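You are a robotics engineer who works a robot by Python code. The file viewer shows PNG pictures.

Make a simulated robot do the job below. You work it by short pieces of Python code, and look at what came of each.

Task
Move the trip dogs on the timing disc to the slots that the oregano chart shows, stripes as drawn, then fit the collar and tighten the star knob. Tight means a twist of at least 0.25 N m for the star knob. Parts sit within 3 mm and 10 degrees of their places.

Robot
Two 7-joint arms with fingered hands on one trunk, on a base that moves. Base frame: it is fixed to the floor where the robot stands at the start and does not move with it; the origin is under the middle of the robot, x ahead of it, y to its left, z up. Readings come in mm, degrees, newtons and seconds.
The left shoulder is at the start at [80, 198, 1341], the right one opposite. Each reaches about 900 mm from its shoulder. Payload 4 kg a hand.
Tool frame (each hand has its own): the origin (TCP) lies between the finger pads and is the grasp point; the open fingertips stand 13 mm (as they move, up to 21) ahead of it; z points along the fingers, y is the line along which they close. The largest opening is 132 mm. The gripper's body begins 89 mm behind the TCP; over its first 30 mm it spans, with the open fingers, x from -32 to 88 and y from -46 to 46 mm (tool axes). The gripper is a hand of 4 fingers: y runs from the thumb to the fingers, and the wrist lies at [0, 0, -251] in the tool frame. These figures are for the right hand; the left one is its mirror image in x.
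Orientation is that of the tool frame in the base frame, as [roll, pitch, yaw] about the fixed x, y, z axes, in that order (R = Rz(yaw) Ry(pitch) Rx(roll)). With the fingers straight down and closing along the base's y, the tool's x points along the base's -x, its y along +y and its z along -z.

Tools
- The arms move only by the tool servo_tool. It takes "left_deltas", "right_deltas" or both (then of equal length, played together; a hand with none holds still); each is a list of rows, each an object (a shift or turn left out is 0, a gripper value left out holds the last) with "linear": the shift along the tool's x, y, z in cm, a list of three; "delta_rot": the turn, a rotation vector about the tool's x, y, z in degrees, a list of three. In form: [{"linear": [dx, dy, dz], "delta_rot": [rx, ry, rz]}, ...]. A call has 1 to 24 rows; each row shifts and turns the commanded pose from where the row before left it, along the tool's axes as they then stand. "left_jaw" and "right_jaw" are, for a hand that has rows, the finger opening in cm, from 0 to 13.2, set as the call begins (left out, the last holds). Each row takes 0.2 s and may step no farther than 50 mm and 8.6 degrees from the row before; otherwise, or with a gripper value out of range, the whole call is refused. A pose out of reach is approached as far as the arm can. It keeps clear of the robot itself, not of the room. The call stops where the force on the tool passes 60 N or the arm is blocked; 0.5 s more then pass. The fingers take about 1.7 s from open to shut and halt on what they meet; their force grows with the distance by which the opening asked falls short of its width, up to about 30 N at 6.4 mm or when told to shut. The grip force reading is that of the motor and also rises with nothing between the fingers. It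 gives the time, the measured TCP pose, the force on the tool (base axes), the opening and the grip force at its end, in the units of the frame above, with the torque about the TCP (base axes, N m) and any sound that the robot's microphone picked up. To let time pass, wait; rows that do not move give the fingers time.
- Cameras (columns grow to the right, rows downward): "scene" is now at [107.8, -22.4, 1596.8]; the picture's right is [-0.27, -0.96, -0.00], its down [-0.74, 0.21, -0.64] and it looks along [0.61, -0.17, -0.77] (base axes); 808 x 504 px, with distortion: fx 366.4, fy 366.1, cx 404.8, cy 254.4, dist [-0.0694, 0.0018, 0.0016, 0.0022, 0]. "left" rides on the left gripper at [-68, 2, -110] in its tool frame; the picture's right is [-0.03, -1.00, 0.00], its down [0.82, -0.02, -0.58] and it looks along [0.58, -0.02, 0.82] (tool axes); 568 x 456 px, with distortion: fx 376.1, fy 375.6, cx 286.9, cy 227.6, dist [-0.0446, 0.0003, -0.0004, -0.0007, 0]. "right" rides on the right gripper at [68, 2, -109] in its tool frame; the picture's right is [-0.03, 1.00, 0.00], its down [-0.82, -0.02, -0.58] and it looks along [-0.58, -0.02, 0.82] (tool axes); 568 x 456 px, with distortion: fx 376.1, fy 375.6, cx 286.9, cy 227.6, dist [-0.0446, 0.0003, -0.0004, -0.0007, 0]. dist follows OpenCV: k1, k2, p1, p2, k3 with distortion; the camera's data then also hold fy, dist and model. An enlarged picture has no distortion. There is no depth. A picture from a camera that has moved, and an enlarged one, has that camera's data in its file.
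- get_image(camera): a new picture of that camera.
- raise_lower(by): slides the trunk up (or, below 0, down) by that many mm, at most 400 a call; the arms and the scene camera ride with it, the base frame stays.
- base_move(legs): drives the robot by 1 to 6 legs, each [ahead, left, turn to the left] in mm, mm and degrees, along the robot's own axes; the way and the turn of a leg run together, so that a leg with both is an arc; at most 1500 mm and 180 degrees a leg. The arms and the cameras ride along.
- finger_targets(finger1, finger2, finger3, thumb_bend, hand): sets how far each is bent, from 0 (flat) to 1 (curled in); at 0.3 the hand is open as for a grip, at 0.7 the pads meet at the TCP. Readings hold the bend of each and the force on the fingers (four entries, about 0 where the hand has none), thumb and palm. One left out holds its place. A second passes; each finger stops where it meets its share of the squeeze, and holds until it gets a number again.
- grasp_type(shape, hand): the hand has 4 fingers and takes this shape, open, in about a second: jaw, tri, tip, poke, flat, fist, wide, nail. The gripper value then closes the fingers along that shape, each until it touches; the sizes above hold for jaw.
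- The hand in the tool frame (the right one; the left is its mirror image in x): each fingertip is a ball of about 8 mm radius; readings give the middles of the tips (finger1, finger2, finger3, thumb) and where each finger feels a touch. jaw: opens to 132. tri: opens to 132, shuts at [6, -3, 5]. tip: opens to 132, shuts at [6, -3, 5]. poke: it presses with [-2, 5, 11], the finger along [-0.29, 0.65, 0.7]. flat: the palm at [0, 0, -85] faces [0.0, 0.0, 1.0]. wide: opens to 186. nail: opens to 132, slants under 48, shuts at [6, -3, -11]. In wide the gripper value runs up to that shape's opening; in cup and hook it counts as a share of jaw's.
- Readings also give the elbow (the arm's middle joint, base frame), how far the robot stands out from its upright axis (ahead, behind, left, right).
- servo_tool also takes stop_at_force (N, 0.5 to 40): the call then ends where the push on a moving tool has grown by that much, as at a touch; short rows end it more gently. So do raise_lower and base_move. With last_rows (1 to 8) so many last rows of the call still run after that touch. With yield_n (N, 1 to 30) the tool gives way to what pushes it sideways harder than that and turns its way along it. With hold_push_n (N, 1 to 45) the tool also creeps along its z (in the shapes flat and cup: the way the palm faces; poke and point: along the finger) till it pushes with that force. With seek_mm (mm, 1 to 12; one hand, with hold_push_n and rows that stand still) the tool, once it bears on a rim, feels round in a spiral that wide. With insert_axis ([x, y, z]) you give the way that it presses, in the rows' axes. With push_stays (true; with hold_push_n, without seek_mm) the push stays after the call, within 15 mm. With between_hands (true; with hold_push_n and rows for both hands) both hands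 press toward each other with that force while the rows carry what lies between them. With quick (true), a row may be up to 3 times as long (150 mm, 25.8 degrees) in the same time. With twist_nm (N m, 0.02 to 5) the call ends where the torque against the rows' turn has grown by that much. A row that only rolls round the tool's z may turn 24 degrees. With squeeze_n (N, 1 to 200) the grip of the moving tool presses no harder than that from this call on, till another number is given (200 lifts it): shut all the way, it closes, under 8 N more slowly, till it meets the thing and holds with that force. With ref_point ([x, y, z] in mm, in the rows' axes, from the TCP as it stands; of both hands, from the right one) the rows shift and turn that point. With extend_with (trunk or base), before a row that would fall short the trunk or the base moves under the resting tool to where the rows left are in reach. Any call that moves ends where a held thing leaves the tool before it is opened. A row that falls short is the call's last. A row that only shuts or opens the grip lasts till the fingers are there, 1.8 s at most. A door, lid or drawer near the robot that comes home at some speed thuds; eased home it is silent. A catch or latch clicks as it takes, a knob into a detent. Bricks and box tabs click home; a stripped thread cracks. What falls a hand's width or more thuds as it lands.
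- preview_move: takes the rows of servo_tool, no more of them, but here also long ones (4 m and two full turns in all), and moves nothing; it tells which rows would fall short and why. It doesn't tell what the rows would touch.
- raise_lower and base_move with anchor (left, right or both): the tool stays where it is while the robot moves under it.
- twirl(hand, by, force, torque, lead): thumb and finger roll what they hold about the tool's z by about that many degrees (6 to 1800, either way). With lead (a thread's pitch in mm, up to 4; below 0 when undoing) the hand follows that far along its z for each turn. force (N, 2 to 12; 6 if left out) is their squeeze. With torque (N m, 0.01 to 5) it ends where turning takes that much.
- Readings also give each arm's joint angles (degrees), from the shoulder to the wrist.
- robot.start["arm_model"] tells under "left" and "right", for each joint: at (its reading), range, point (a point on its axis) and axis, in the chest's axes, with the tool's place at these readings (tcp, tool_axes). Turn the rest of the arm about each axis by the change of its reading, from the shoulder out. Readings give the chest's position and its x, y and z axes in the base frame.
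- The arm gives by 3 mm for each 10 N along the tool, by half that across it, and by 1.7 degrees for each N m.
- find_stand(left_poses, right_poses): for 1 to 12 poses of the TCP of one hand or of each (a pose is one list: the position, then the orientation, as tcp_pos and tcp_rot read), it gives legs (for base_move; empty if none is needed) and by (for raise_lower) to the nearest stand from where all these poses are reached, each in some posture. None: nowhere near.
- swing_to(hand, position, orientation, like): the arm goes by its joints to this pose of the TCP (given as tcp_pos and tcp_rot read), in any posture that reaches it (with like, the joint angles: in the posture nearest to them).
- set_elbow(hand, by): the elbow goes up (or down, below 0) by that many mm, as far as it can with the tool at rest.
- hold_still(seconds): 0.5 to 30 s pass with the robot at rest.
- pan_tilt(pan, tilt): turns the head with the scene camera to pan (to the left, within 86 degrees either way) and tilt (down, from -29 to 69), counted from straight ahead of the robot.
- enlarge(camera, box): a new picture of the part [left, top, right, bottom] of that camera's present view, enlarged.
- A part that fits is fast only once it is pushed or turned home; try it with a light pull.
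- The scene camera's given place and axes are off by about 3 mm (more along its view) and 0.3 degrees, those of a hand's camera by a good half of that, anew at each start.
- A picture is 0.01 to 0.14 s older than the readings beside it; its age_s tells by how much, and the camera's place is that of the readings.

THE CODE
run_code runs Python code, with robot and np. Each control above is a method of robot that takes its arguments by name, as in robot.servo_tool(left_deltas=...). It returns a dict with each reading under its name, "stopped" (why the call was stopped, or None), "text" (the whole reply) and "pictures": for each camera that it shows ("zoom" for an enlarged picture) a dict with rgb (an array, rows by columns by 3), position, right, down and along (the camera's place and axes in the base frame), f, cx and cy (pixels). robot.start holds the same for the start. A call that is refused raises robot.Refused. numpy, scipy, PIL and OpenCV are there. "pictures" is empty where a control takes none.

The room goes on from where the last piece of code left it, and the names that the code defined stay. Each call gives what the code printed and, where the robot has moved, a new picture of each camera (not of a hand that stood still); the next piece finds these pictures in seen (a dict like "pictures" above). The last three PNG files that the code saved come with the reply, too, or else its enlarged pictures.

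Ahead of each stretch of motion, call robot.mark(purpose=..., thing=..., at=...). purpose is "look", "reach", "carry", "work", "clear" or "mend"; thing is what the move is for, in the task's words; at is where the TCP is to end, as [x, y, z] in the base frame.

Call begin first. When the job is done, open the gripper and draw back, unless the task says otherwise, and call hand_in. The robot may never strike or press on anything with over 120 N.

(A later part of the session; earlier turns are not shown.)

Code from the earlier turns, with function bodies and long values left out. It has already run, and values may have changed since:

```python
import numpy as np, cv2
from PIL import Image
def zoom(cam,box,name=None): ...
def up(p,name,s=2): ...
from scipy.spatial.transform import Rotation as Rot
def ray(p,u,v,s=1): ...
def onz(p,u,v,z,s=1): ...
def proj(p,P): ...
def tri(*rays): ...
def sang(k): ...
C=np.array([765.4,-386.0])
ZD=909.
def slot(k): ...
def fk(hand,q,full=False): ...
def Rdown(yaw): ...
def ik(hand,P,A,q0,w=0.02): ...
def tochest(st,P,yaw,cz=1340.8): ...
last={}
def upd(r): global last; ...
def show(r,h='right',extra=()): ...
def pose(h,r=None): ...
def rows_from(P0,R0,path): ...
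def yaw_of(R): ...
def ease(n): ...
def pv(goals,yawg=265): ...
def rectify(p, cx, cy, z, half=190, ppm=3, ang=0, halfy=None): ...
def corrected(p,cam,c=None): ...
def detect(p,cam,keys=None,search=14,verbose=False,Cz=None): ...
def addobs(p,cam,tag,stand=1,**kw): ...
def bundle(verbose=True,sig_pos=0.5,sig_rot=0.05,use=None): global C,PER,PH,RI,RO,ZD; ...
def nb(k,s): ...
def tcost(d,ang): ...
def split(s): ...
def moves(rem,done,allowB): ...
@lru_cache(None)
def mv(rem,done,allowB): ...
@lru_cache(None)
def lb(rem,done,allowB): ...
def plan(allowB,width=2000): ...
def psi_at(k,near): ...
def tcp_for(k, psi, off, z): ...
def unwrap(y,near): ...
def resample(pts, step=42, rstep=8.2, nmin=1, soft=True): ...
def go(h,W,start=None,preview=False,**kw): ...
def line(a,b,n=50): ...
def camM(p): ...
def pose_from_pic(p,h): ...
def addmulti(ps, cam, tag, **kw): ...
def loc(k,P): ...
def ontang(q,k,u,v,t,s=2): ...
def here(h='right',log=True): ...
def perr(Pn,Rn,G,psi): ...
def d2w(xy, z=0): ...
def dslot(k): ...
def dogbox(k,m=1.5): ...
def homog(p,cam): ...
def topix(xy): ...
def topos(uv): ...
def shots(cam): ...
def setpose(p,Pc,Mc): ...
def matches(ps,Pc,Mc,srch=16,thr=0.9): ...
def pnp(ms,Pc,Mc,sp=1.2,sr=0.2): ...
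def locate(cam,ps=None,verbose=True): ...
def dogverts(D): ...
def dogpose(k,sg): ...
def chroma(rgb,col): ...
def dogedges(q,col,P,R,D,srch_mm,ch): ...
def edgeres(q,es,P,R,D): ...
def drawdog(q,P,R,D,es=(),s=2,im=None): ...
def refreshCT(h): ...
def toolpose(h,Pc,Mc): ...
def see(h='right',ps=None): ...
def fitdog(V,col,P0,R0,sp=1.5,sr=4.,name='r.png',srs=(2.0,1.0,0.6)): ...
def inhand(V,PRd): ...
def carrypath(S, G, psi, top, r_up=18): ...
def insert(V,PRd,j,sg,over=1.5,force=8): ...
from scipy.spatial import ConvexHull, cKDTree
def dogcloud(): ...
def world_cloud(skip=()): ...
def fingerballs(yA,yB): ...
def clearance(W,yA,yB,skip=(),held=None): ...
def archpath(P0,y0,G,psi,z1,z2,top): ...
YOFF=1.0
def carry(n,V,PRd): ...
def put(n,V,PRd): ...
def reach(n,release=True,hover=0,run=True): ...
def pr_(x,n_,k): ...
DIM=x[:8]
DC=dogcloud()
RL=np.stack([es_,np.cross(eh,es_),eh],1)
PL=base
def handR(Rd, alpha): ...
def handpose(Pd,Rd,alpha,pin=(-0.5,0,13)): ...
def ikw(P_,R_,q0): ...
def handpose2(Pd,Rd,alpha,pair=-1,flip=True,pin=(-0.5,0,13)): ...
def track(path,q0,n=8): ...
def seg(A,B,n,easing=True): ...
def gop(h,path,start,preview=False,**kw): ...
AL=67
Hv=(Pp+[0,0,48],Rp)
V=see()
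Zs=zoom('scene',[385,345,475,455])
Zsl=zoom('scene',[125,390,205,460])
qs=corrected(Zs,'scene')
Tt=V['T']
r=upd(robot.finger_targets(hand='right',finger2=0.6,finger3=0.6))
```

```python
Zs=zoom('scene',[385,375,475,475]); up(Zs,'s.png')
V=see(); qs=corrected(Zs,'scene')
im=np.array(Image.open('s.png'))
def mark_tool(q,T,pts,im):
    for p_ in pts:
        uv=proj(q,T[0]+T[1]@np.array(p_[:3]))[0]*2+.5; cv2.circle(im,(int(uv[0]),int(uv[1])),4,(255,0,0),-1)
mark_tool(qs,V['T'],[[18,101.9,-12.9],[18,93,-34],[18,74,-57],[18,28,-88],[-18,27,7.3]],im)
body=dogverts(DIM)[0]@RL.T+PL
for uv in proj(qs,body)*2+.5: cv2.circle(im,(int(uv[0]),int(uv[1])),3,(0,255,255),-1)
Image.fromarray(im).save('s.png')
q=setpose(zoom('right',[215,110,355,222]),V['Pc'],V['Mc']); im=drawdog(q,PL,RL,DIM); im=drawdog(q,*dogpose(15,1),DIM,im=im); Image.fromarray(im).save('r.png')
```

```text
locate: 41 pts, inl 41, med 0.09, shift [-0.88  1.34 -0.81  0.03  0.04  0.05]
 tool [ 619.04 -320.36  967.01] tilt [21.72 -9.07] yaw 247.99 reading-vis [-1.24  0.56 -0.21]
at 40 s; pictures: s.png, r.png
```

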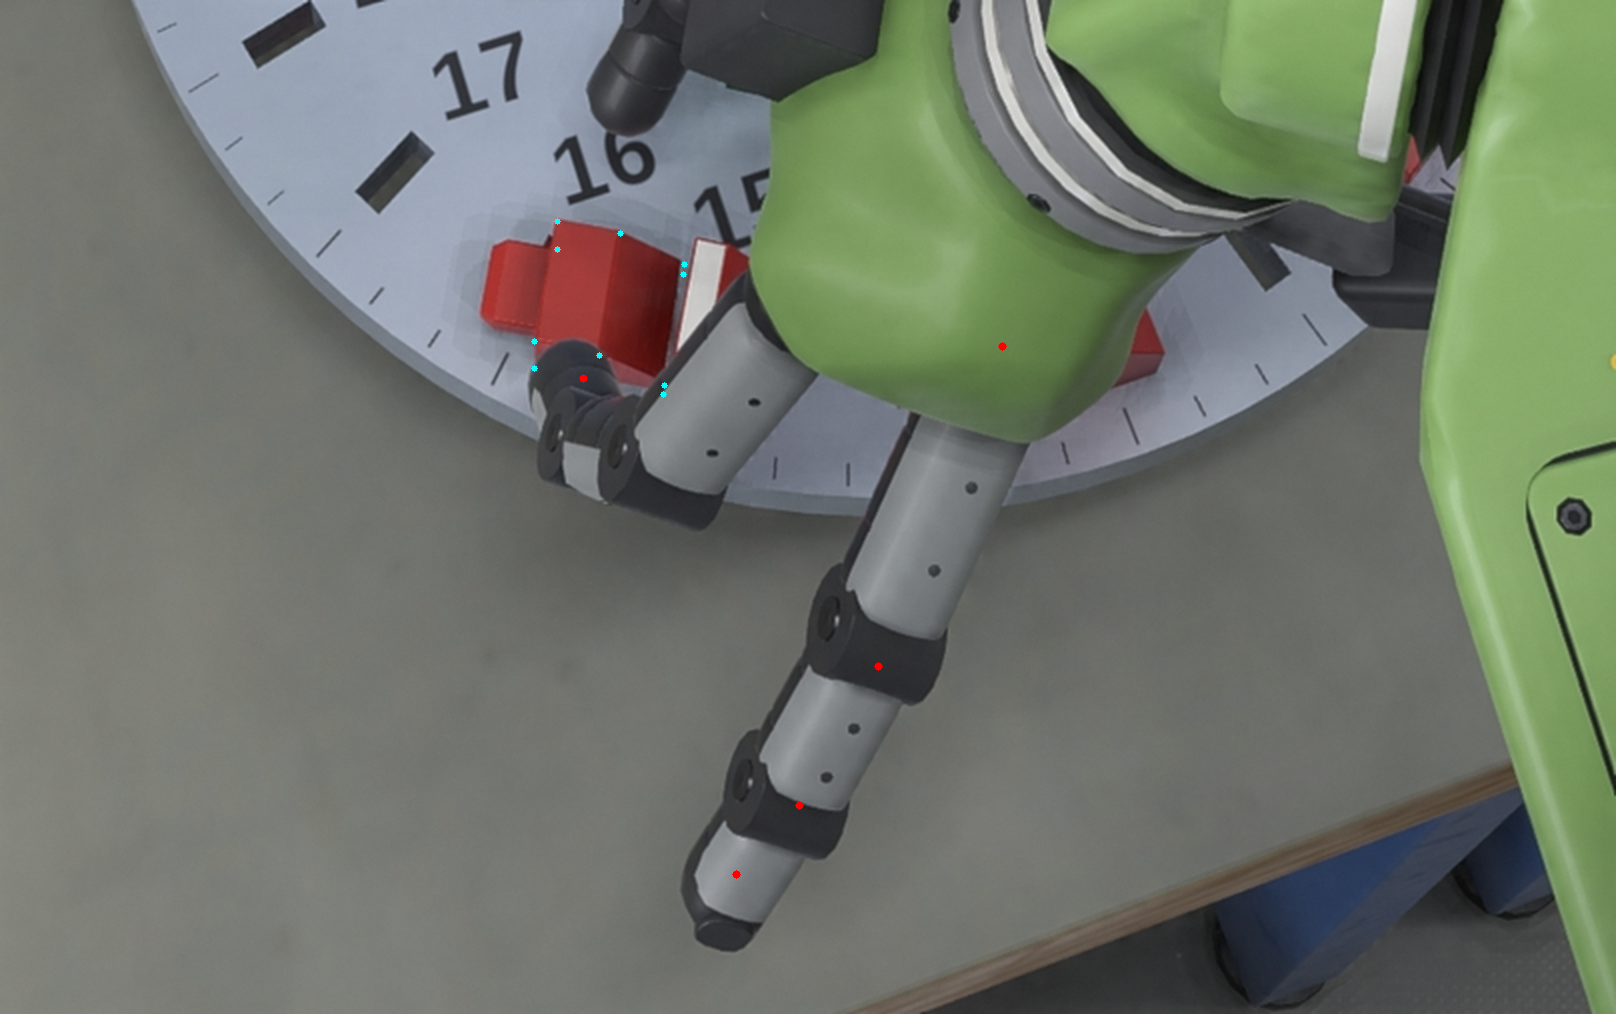

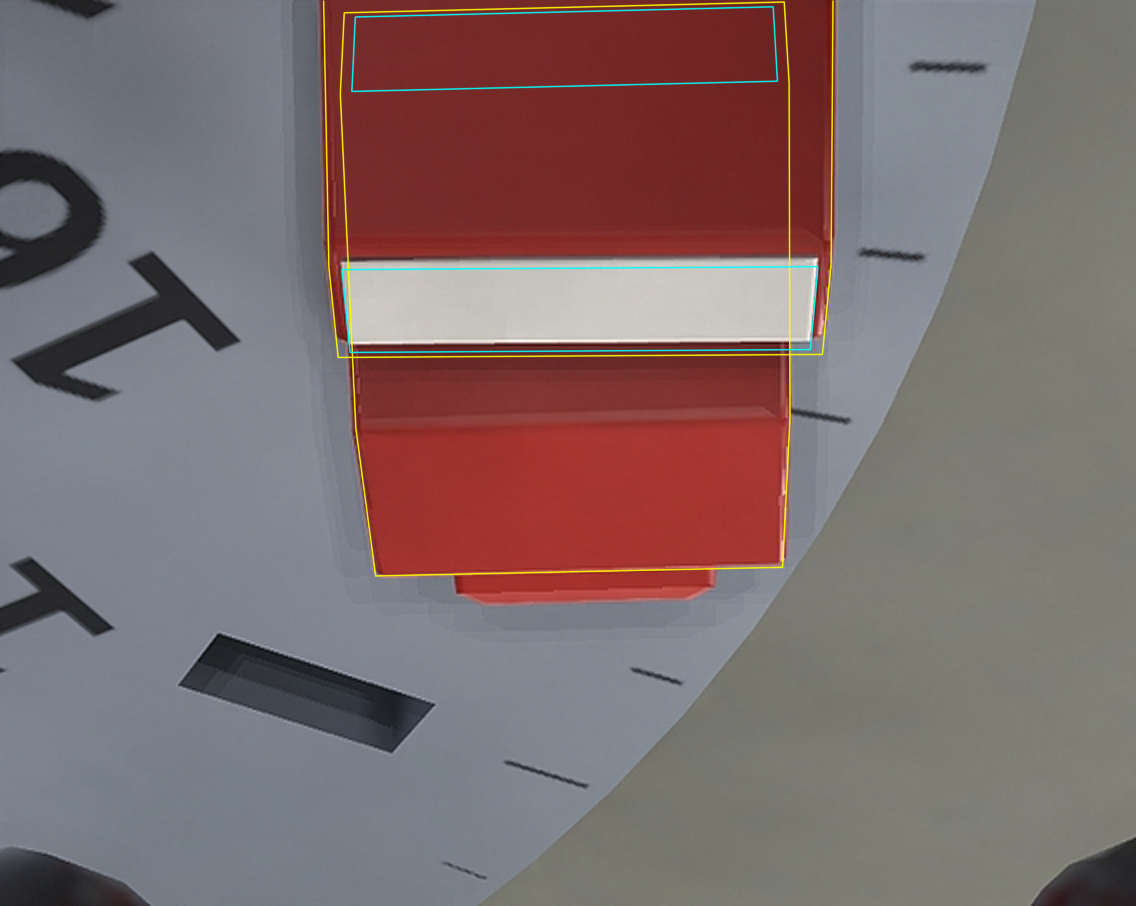

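```python
def balls_wide(yt):
    B=[b for b in fingerballs(26,yt) if b[0]<0]
    for s_ in(1,-1):
        P_=np.array([[18,s_*102,-13,8.5],[18,s_*93,-34,10],[18,s_*71,-58,11.5],[18,s_*28,-88,12]])
        for a,b in zip(P_[:-1],P_[1:]): B+=[a+(b-a)*u for u in np.linspace(0,1,8)]
    for x in(-32,-10,10,32):
        for y in np.linspace(-46,46,7):
            for z in(-89,-119,-140): B.append([x,y,z,0])
    for x in(60,88):
        for y in(-20,0,20):
            for z in(-89,-119): B.append([x,y,z,0])
    for z in(-101,-131): B.append([-53,0,z,6])
    return np.array(B)
def clear2(path,B,skip=()):
    cl,lab=world_cloud(skip); tr=cKDTree(cl); best=(99,); low=99
    for n_,(P_,R_) in enumerate(path):
        X=B[:,:3]@R_.T+P_; d,ix=tr.query(X); d=d-B[:,3]; m=d.argmin()
        if d[m]<best[0]: best=(round(float(d[m]),1),lab[ix[m]],n_,B[m].round(0).tolist())
        on=np.hypot(*(X[:,:2]-C).T)<174+B[:,3]
        if on.any(): low=min(low,(X[on,2]-B[on,3]-ZD).min())
    return best,round(float(low),1)
PIN=(-2.6,0,10.5)
Pp,Rp=handpose2(PL,RL,AL,pin=PIN); T0=V['T']
path=[(Pp+[0,0,z],Rp) for z in(38,24,12,4,0)]
print(Pp,clear2(path,balls_wide(27)),clear2(path[-1:],balls_wide(17)))
Pi,Ri=handpose2(*dogpose(22,1),AL,pin=PIN); print(clear2([(Pi+[0,0,z],Ri) for z in (30,15,0)],balls_wide(17)),clear2([(Pi,Ri)],balls_wide(27)))
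t=gop('right',path,T0,preview=True); print(t)
if clear2(path,balls_wide(27))[0][0]>2.5 and t.startswith('every'):
    robot.mark(purpose='mend',thing='fallen red trip dog',at=Pp.tolist())
    r=gop('right',path,T0,stop_at_force=4); show(r,extra=('fingertips','finger forces'))
    V=see(); Tt=V['T']; print('err',Tt[0]-Pp,Rot.from_matrix(Tt[1]@Rp.T).as_rotvec(degrees=True))
    for tp in r['right_fingertips'][1:3]: print('tip in dog frame',RL.T@(Tt[0]+Tt[1]@(np.array(tp)+[0,YOFF,0])-PL))
    up(zoom('scene',[385,375,475,455]),'s.png')
```

```text
[ 621.24 -318.11  921.2 ] ((5.8, 'H', 4, [-18.0, -40.0, -22.0, 10.0]), 2.9) ((6.8, 15, 0, [-18.0, 23.0, -5.0, 9.0]), 2.9)
((8.4, 19, 2, [-32.0, 46.0, -89.0, 0.0]), 2.1) ((8.4, 19, 0, [-32.0, 46.0, -89.0, 0.0]), 2.1)
every row is in reach
t=42.7 n=5 stop=None pos=[ 622.2 -319.   921.8] err=[ 0.96 -0.89  0.6 ] rot=[-0.06  0.12  0.26] F=[0.5, 0.7, 2.0] T=[-0.01, -0.08, 0.04] w=188.8 g=1.3 q=[-0.9, -49.9, 40.9, 111.3, 163.8, 111.4, -6.3] []
t 42.7 stop None right [622.2, -319.0, 921.8] [179.9, 22.9, -111.6] F [0.5, 0.7, 2.0] T [-0.01, -0.08, 0.04] w 188.8 g 1.3
    fingertips [[18.0, 101.9, -12.9], [-18.6, 25.2, 5.1], [-18.4, -25.2, 4.7], [17.7, -100.4, -14.4]]
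    finger forces [0.1, 0.0, 2.6, 0.1, 0.0, 0.0]
 locate: 11 pts, inl 11, med 0.05, shift [-0.03 -0.62 -0.36 -0.13  0.14  0.09]
 tool [ 621.52 -318.76  921.98] tilt [21.04 -8.31] yaw 248.51 reading-vis [ 0.68 -0.24 -0.18]
err [ 0.28 -0.64  0.78] [-0.36  0.12  0.32]
tip in dog frame [ -3.38 -24.81  10.53]
tip in dog frame [-3.69 25.59 10.59]
at 43 s; pictures: scene, right, s.png
```

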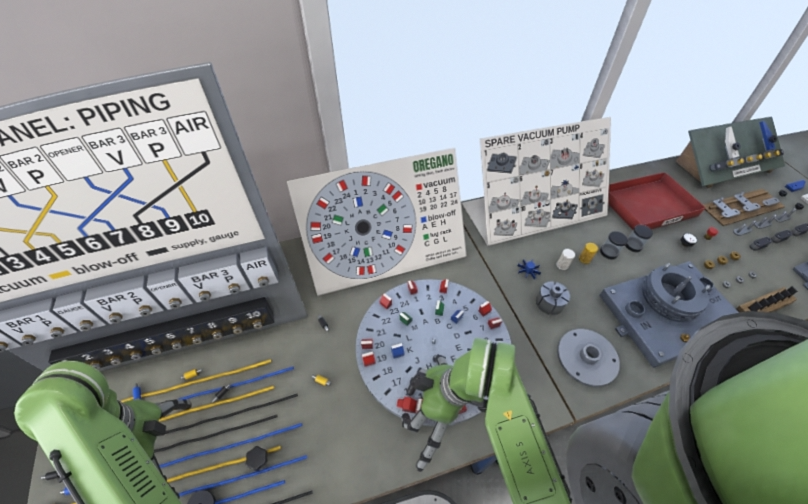

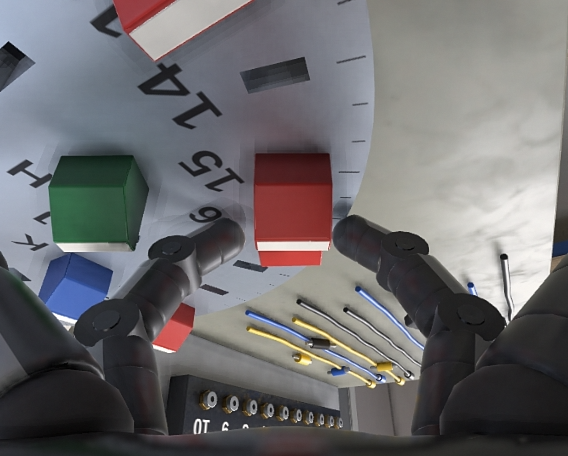

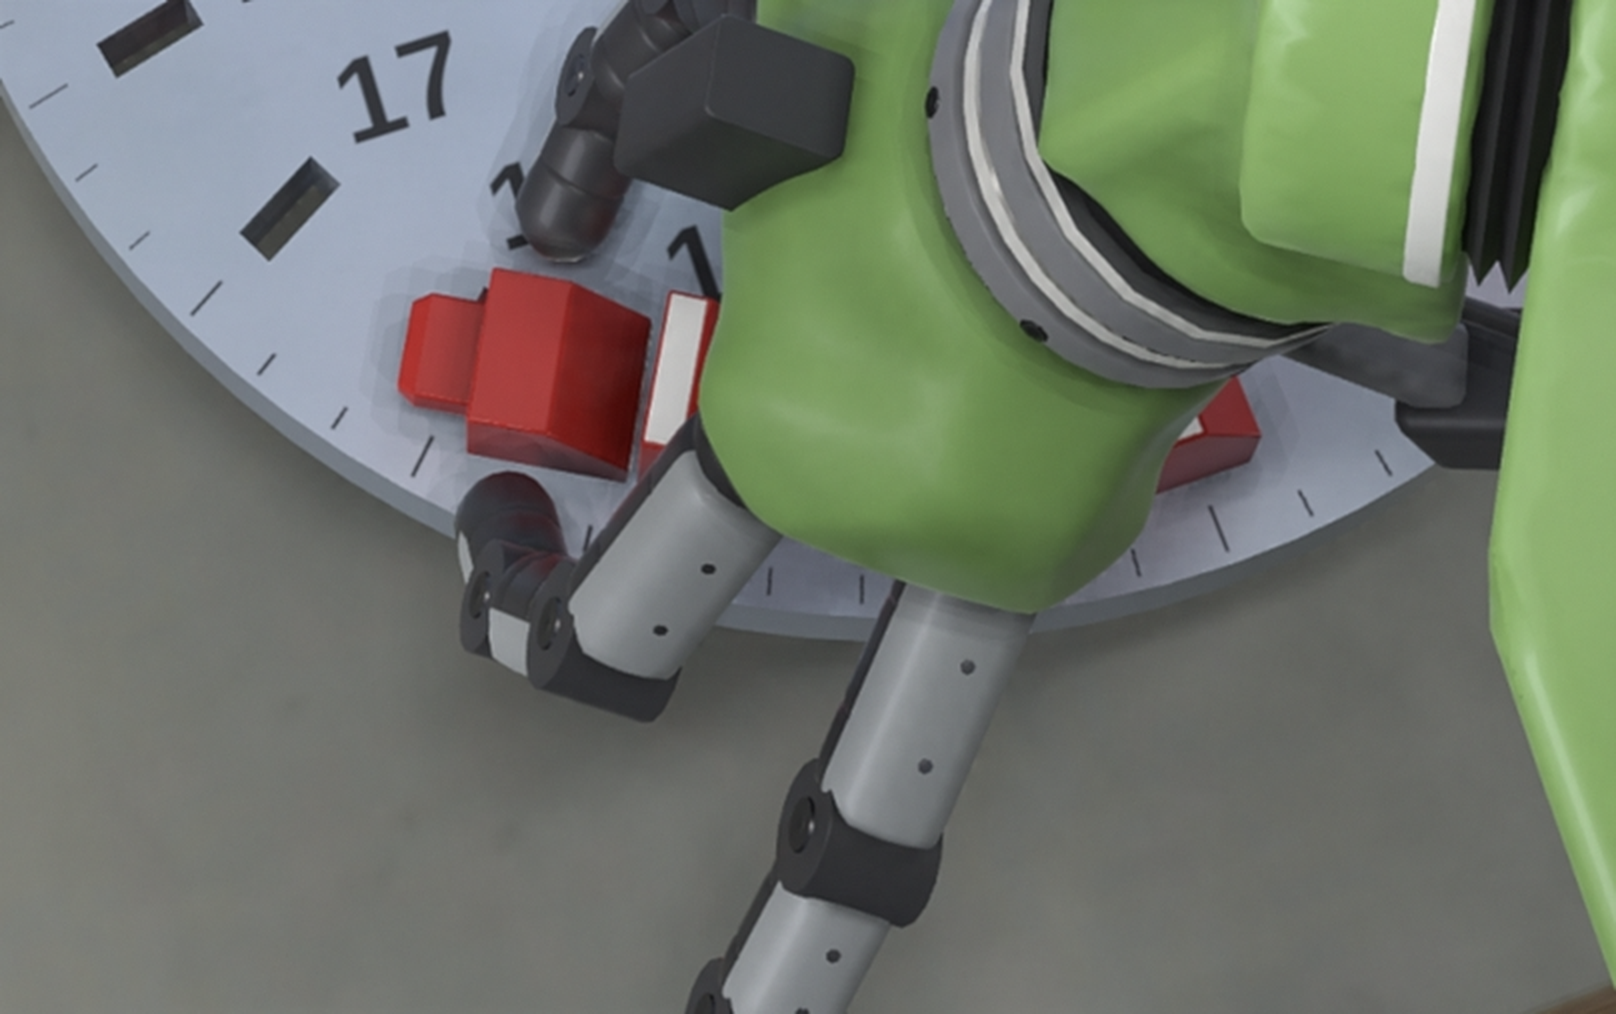

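```python
print(last['right_touch'],last['right_force'])
for tp in last['right_touch']:
    if tp is not None:
        Pw=Tt[0]+Tt[1]@(np.array(tp)+[0,YOFF,0]); print(Pw,Pw[2]-ZD,loc('H',Pw))
up(zoom('right',[40,130,260,306]),'r.png')
```

```text
[None, None, [-14.7, -24.0, 13.7], None] [0.5, 0.7, 2.0]
[ 649.82 -309.66  914.99] 2.810817116877729 [38.51 26.52  2.81]
at 43 s; pictures: r.png
```

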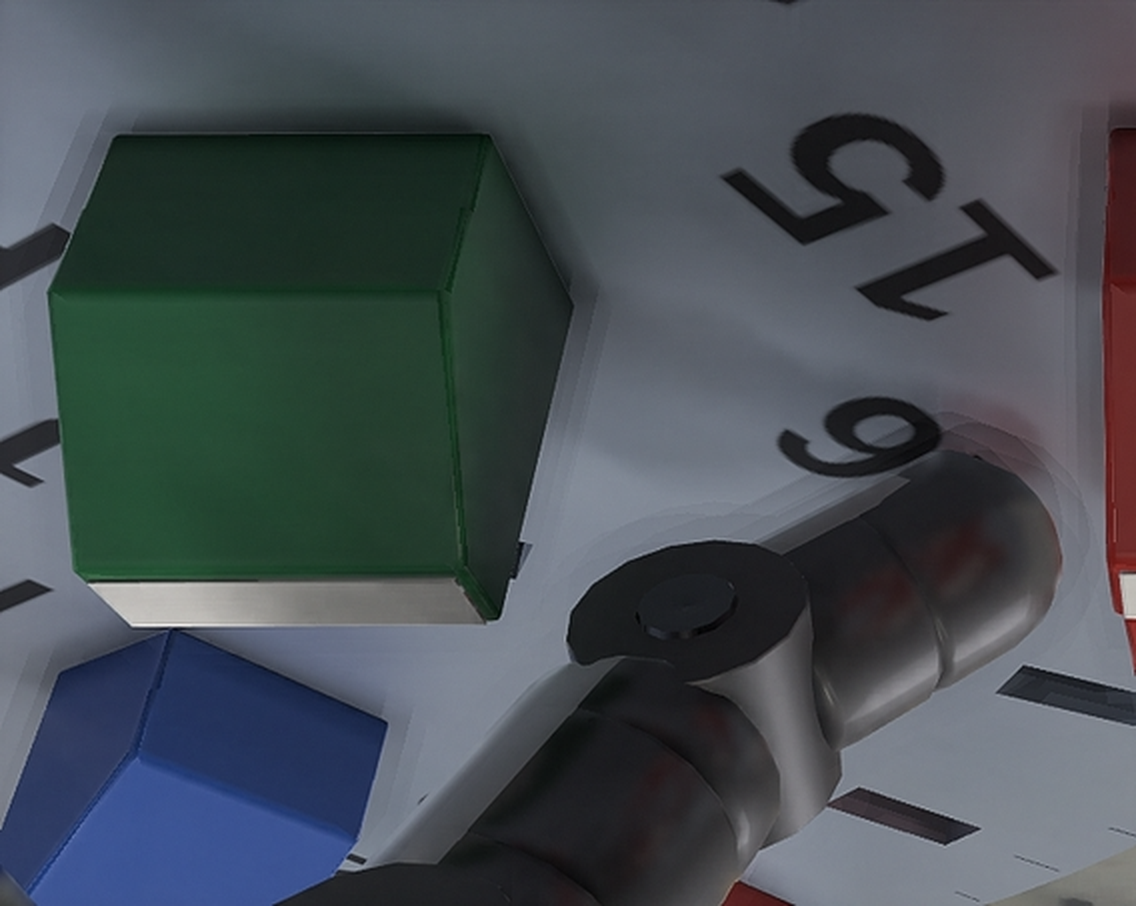

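```python
FO=np.array([-1.1,1.0,2.6])
robot.mark(purpose='mend',thing='fallen red trip dog',at=(Tt[0]+[0,0,1.2]).tolist())
start=(Tt[0]-[0,0,0.6],Tt[1]); goal=(Tt[0]+[0,0,1.1]+RL[:,2]*2.0,Tt[1])
r=gop('right',[goal],start); show(r,extra=('finger forces',))
r=upd(robot.finger_targets(hand='right',finger2=0.8,finger3=0.8)); show(r,extra=('fingertips','bend','finger forces','touch'))
V=see(); Tt=V['T']
for tp in r['right_touch']:
    if tp is not None: print('touch in dog frame',RL.T@(Tt[0]+Tt[1]@(np.array(tp)+FO)-PL))
Zs=zoom('scene',[385,375,455,435]); up(Zs,'s.png')
```

```text
t=43.4 n=1 stop=None pos=[ 621.4 -321.5  921.1] err=[ 0.63 -0.89 -1.98] rot=[ 0.12  0.07 -0.16] F=[0.4, -0.3, 2.0] T=[0.03, -0.08, 0.03] w=188.8 g=1.4 q=[-0.2, -50.2, 41.0, 111.6, 163.7, 111.8, -7.1] []
t 43.4 stop None right [621.4, -321.5, 921.1] [179.9, 22.7, -111.7] F [0.4, -0.3, 2.0] T [0.03, -0.08, 0.03] w 188.8 g 1.4
    finger forces [0.0, 0.0, 1.7, 0.1, 0.0, 0.0]
t 44.5 stop None right [621.4, -321.5, 920.7] [179.8, 22.6, -111.7] F [0.1, -0.8, -0.8] T [-0.01, 0.01, -0.01] w 188.8 g 8.3
    fingertips [[18.0, 101.9, -12.9], [-17.5, 13.1, 3.6], [-18.3, -21.9, 5.6], [17.7, -100.4, -14.4]]
    bend [0.02, 0.68, 0.62, 0.0]
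    finger forces [0.1, 8.0, 8.2, 0.0, 0.0, 0.0]
    touch [None, [-19.1, 7.6, 3.4], [-18.0, -17.7, 4.6], None]
 locate: 12 pts, inl 12, med 0.05, shift [ 0.61  0.3   0.04 -0.02  0.11  0.05]
 tool [ 620.18 -321.04  922.45] tilt [20.97 -8.14] yaw 248.4 reading-vis [ 1.22 -0.46 -1.75]
touch in dog frame [-3.62 -7.59 11.22]
touch in dog frame [-2.03 17.71 11.65]
at 44 s; pictures: scene, s.png
```

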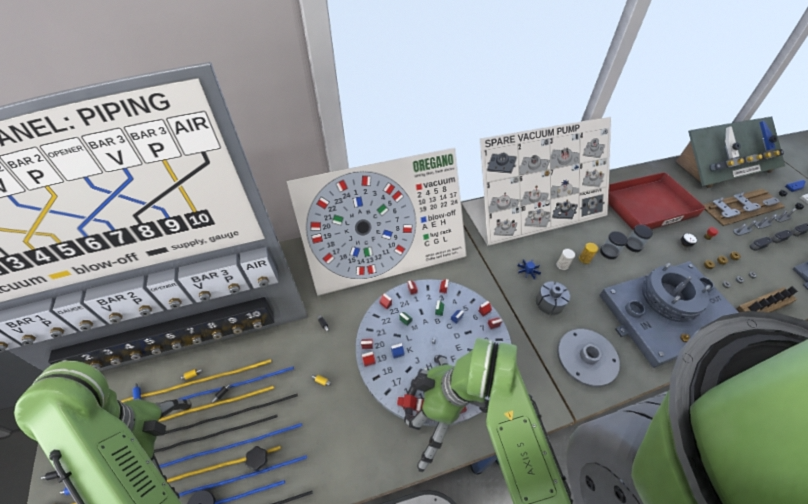

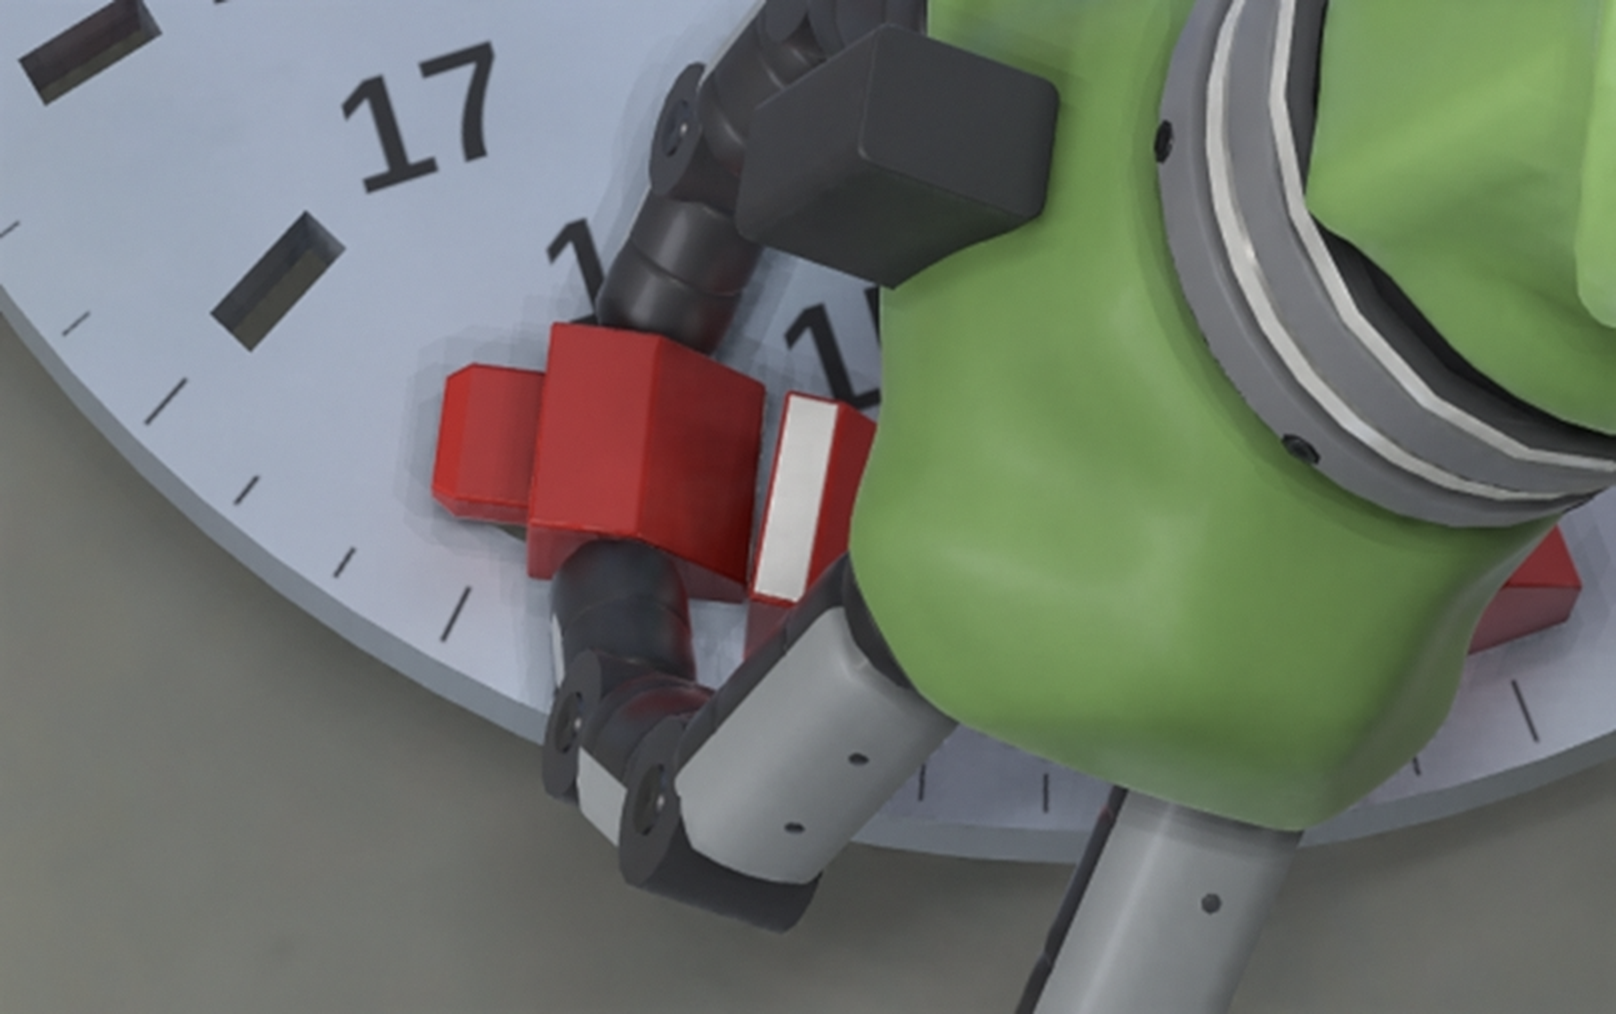

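```python
T0=V['T']; PLg=PL+RL[:,1]*5.0; IH=(T0[1].T@(PLg-T0[0]),T0[1].T@RL)
path=[(T0[0]+[0,0,z]-RL[:,2]*min(2,z/6),T0[1]) for z in(5,14,26,38,46)]
robot.mark(purpose='mend',thing='fallen red trip dog',at=path[-1][0].tolist())
r=gop('right',path,T0); show(r,extra=('fingertips','finger forces','touch'))
V=see(); PRd=fitdog(V,'r',V['T'][0]+V['T'][1]@IH[0],V['T'][1]@IH[1],sp=2.5,sr=6); print(inhand(V,PRd),IH)
Zs=zoom('scene',[385,360,465,430]); q=corrected(Zs,'scene'); Image.fromarray(drawdog(q,*PRd,DIM)).save('s.png')
```

```text
t=46.1 n=5 stop=None pos=[ 621.1 -319.   968.8] err=[0.17 0.18 0.35] rot=[ 0.11  0.   -0.08] F=[-0.2, 0.0, -0.1] T=[-0.02, -0.02, 0.02] w=188.8 g=7.5 q=[-0.8, -51.8, 46.6, 116.1, 157.3, 123.7, -10.2] []
t 46.1 stop None right [621.1, -319.0, 968.8] [179.8, 22.6, -111.7] F [-0.2, 0.0, -0.1] T [-0.02, -0.02, 0.02] w 188.8 g 7.5
    fingertips [[18.0, 101.9, -12.9], [-17.5, 13.1, 3.6], [-18.3, -21.9, 5.6], [17.7, -100.4, -14.4]]
    finger forces [0.1, 7.6, 7.8, 0.0, 0.0, 0.1]
    touch [None, [-19.2, 8.7, 3.4], [-17.8, -16.4, 5.5], None]
 locate: 39 pts, inl 39, med 0.08, shift [ 0.65  0.01 -1.2  -0.04  0.09 -0.02]
 tool [ 621.5  -319.39  969.31] tilt [21.04 -8.27] yaw 248.35 reading-vis [-0.4   0.39 -0.51]
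 dog fit: 92 pts, med 0.05, shift(s,l,h) [-0.67 -0.21 -0.12] rot [-2.97 -0.58 -3.18]
(array([-29.45,  -3.17,  13.11]), array([[ 0.39, -0.02,  0.92],
       [ 0.05, -1.  , -0.05],
       [ 0.92,  0.07, -0.39]])) (array([-29.14,  -4.05,  13.59]), array([[ 0.38,  0.  ,  0.92],
       [-0.  , -1.  ,  0.  ],
       [ 0.92, -0.  , -0.38]]))
at 46 s; pictures: scene, right, r.png, s.png
```

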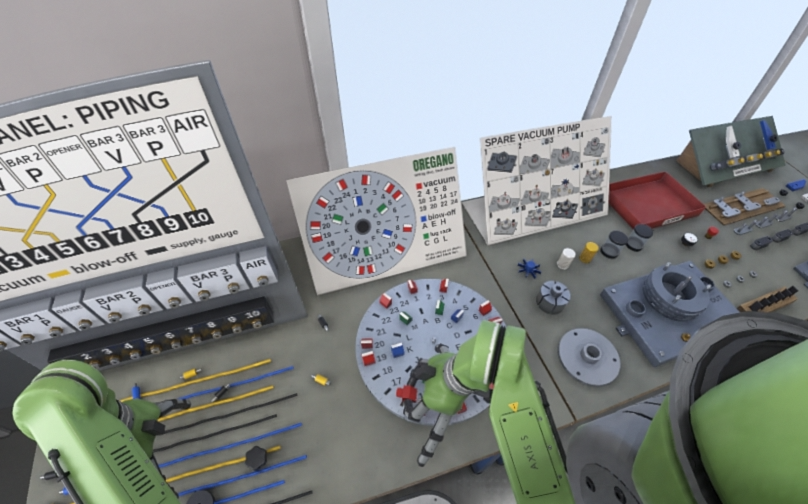

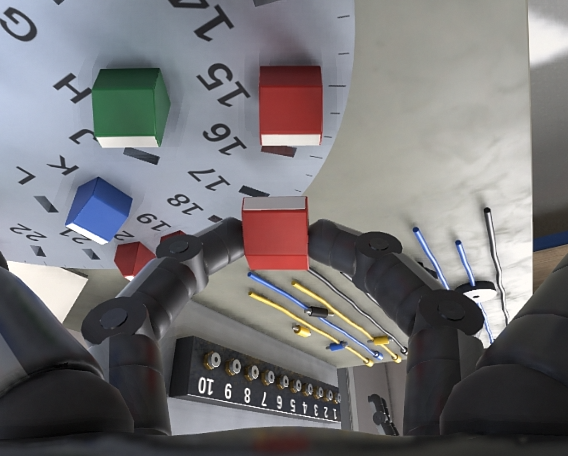

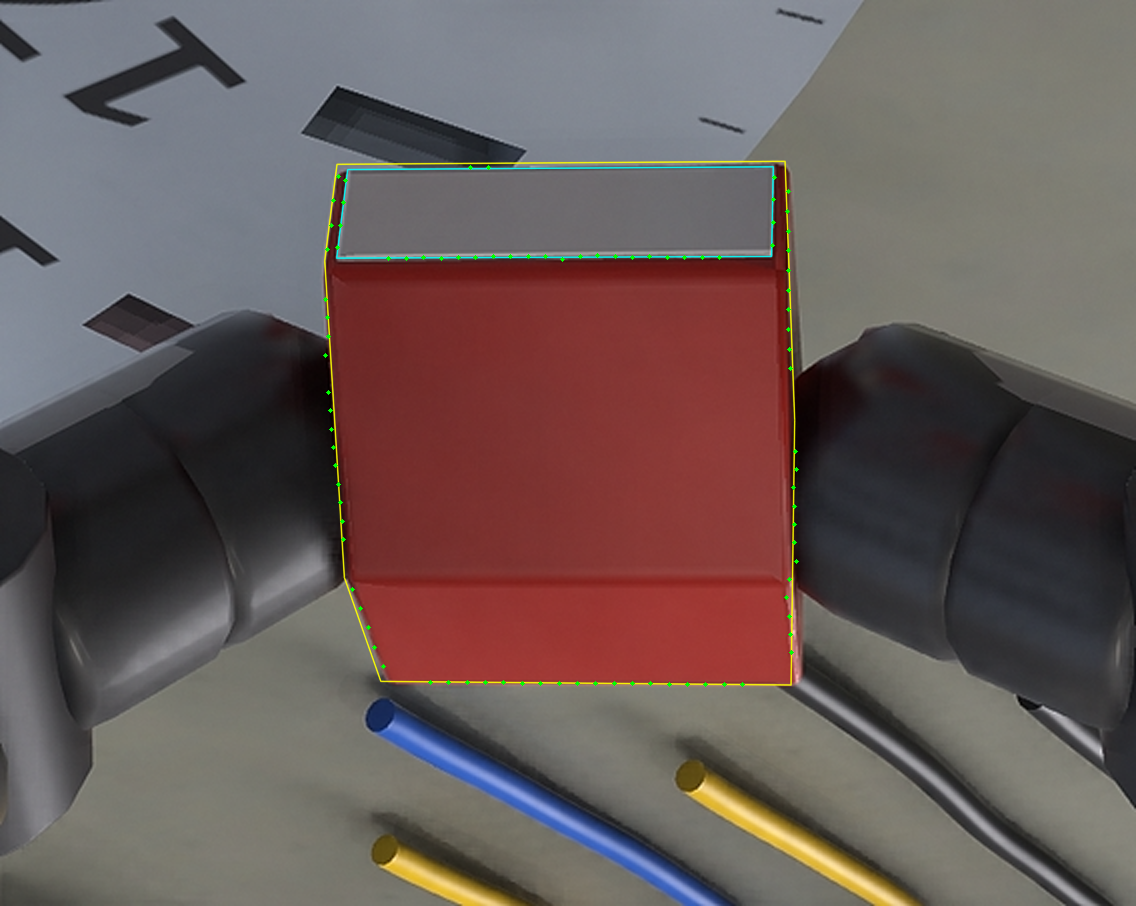

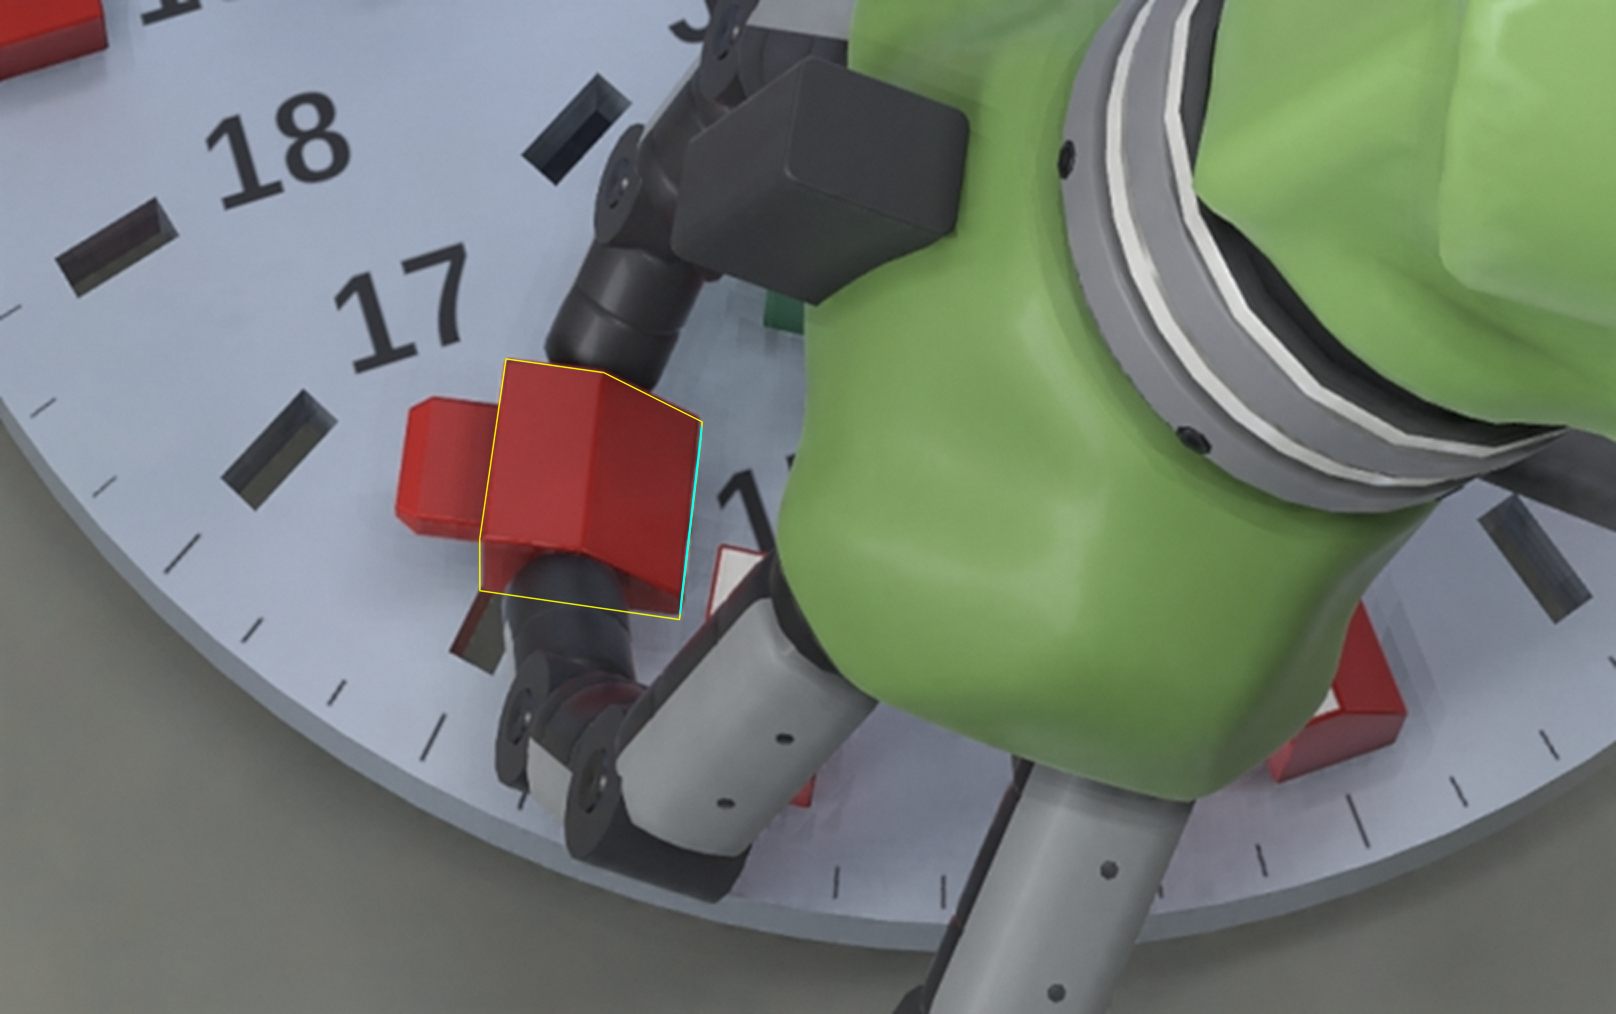

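```python
IH=inhand(V,PRd); T0=V['T']
def hand_for(Pd,Rd,IH): 
    Rh=Rd@IH[1].T; return Pd-Rh@IH[0],Rh
Pd,Rd=dogpose(22,1)
def Bheld(IH):
    B=balls_wide(18); B[:,:3]+=FO; B[(B[:,0]<0)&(B[:,3]>7),1]-=4
    pts=np.vstack([DC[::5],TANG*[1,1,0.9]])@IH[1].T+IH[0]; return np.vstack([B,np.c_[pts,np.zeros(len(pts))]])
Gh=hand_for(Pd+[0,0,22],Rd,IH); Gi=hand_for(Pd,Rd,IH)
n=18; path=seg(T0,(Gh[0]+[0,0,12],Gh[1]),n)
path=[(p+[0,0,22*np.sin(np.pi*(k_+1)/n)**0.7 if k_<n-1 else 0],R_) for k_,(p,R_) in enumerate(path)]+[Gh]
rows=rows_from(*T0,path); print(max(np.linalg.norm(r_['delta_rot']) for r_ in rows),max(np.linalg.norm(r_['linear']) for r_ in rows))
c1_=clear2(path,Bheld(IH)); print(c1_,clear2([(Gi[0]+[0,0,2],Gi[1])],Bheld(IH)[:-len(DC[::5])-8]),Gh[0],Gh[1][:,2])
t=gop('right',path+[Gi],T0,preview=True); print(t)
if c1_[0][0]>5 and t.startswith('every'):
    robot.mark(purpose='mend',thing='fallen red trip dog to slot 22',at=Gh[0].tolist())
    r=gop('right',path,T0); show(r,extra=('finger forces',))
    V=see(); PRd=fitdog(V,'r',V['T'][0]+V['T'][1]@IH[0],V['T'][1]@IH[1],sp=2.,sr=5); print(loc(22,PRd[0]),Rot.from_matrix(Rd.T@PRd[1]).as_rotvec(degrees=True))
    c=proj(corrected(r['pictures'].get('scene') or robot.get_image(camera='scene')['pictures']['scene'],'scene'),PRd[0])[0].round().astype(int).tolist()
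    Zs=zoom('scene',[c[0]-40,c[1]-25,c[0]+40,c[1]+25]); Image.fromarray(drawdog(corrected(Zs,'scene'),*PRd,DIM)).save('s.png')
```

```text
6.485182862680125 1.3676462432164045
Traceback (most recent call last):
  File "code56", line 13, in <module>
    c1_=clear2(path,Bheld(IH)); print(c1_,clear2([(Gi[0]+[0,0,2],Gi[1])],Bheld(IH)[:-len(DC[::5])-8]),Gh[0],Gh[1][:,2])
                    ~~~~~^^^^
  File "code56", line 8, in Bheld
    pts=np.vstack([DC[::5],TANG*[1,1,0.9]])@IH[1].T+IH[0]; return np.vstack([B,np.c_[pts,np.zeros(len(pts))]])
                           ^^^^
NameError: name 'TANG' is not defined
at 46 s; pictures: none, as the robot has not moved
```

```python
TANG=np.array([[s_,l,h] for s_ in(-3,3) for l in(-8,8) for h in(0,-14)])
c1_=clear2(path,Bheld(IH)); print(c1_,clear2([(Gi[0]+[0,0,2],Gi[1])],Bheld(IH)[:-len(DC[::5])-8]),Gh[0],Gh[1][:,2])
t=gop('right',path+[Gi],T0,preview=True); print(t)
def scenecheck(PRd,name='s.png'):
    c=proj(corrected(robot.get_image(camera='scene')['pictures']['scene'],'scene'),PRd[0])[0].round().astype(int).tolist()
    Zs=zoom('scene',[c[0]-40,c[1]-25,c[0]+40,c[1]+25]); Image.fromarray(drawdog(corrected(Zs,'scene'),*PRd,DIM)).save(name)
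if c1_[0][0]>5 and t.startswith('every'):
    robot.mark(purpose='mend',thing='fallen red trip dog to slot 22',at=Gh[0].tolist())
    r=gop('right',path,T0); show(r,extra=('finger forces',))
    V=see(); PRd=fitdog(V,'r',V['T'][0]+V['T'][1]@IH[0],V['T'][1]@IH[1],sp=2.,sr=5); print(loc(22,PRd[0]),Rot.from_matrix(Rd.T@PRd[1]).as_rotvec(degrees=True))
    scenecheck(PRd)
```

```text
((18.6, 19, 18, [-54.0, 1.0, -98.0, 6.0]), 9.4) ((9.9, 19, 0, [-33.0, 32.0, -86.0, 0.0]), 4.4) [ 837.24 -270.67  966.23] [ 0.76 -0.51 -0.39]
every row is in reach
t=50.5 n=19 stop=None pos=[ 837.6 -270.2  966.1] err=[ 0.36  0.47 -0.13] rot=[0.57 0.09 0.12] F=[0.0, 0.4, 0.4] T=[0.02, 0.02, 0.0] w=188.8 g=7.6 q=[-44.6, -15.6, 47.0, 56.0, 82.4, 99.7, -27.4] []
t 50.5 stop None right [837.6, -270.2, 966.1] [-172.2, -66.4, -42.2] F [0.0, 0.4, 0.4] T [0.02, 0.02, 0.0] w 188.8 g 7.6
    finger forces [0.0, 7.7, 7.7, 0.1, 0.1, 0.0]
 locate: 41 pts, inl 41, med 0.07, shift [-0.4   1.47 -1.81 -0.1  -0.12 -0.08]
 tool [ 836.06 -267.07  965.35] tilt [-39.62 -53.89] yaw 317.86 reading-vis [ 1.54 -3.13  0.75]
 dog fit: 112 pts, med 0.02, shift(s,l,h) [ 0.09 -0.21  0.29] rot [0.11 0.11 0.69]
[ 2.09 -3.19 21.43] [0.43 0.28 0.75]
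at 51 s; pictures: scene, right, r.png, s.png
```

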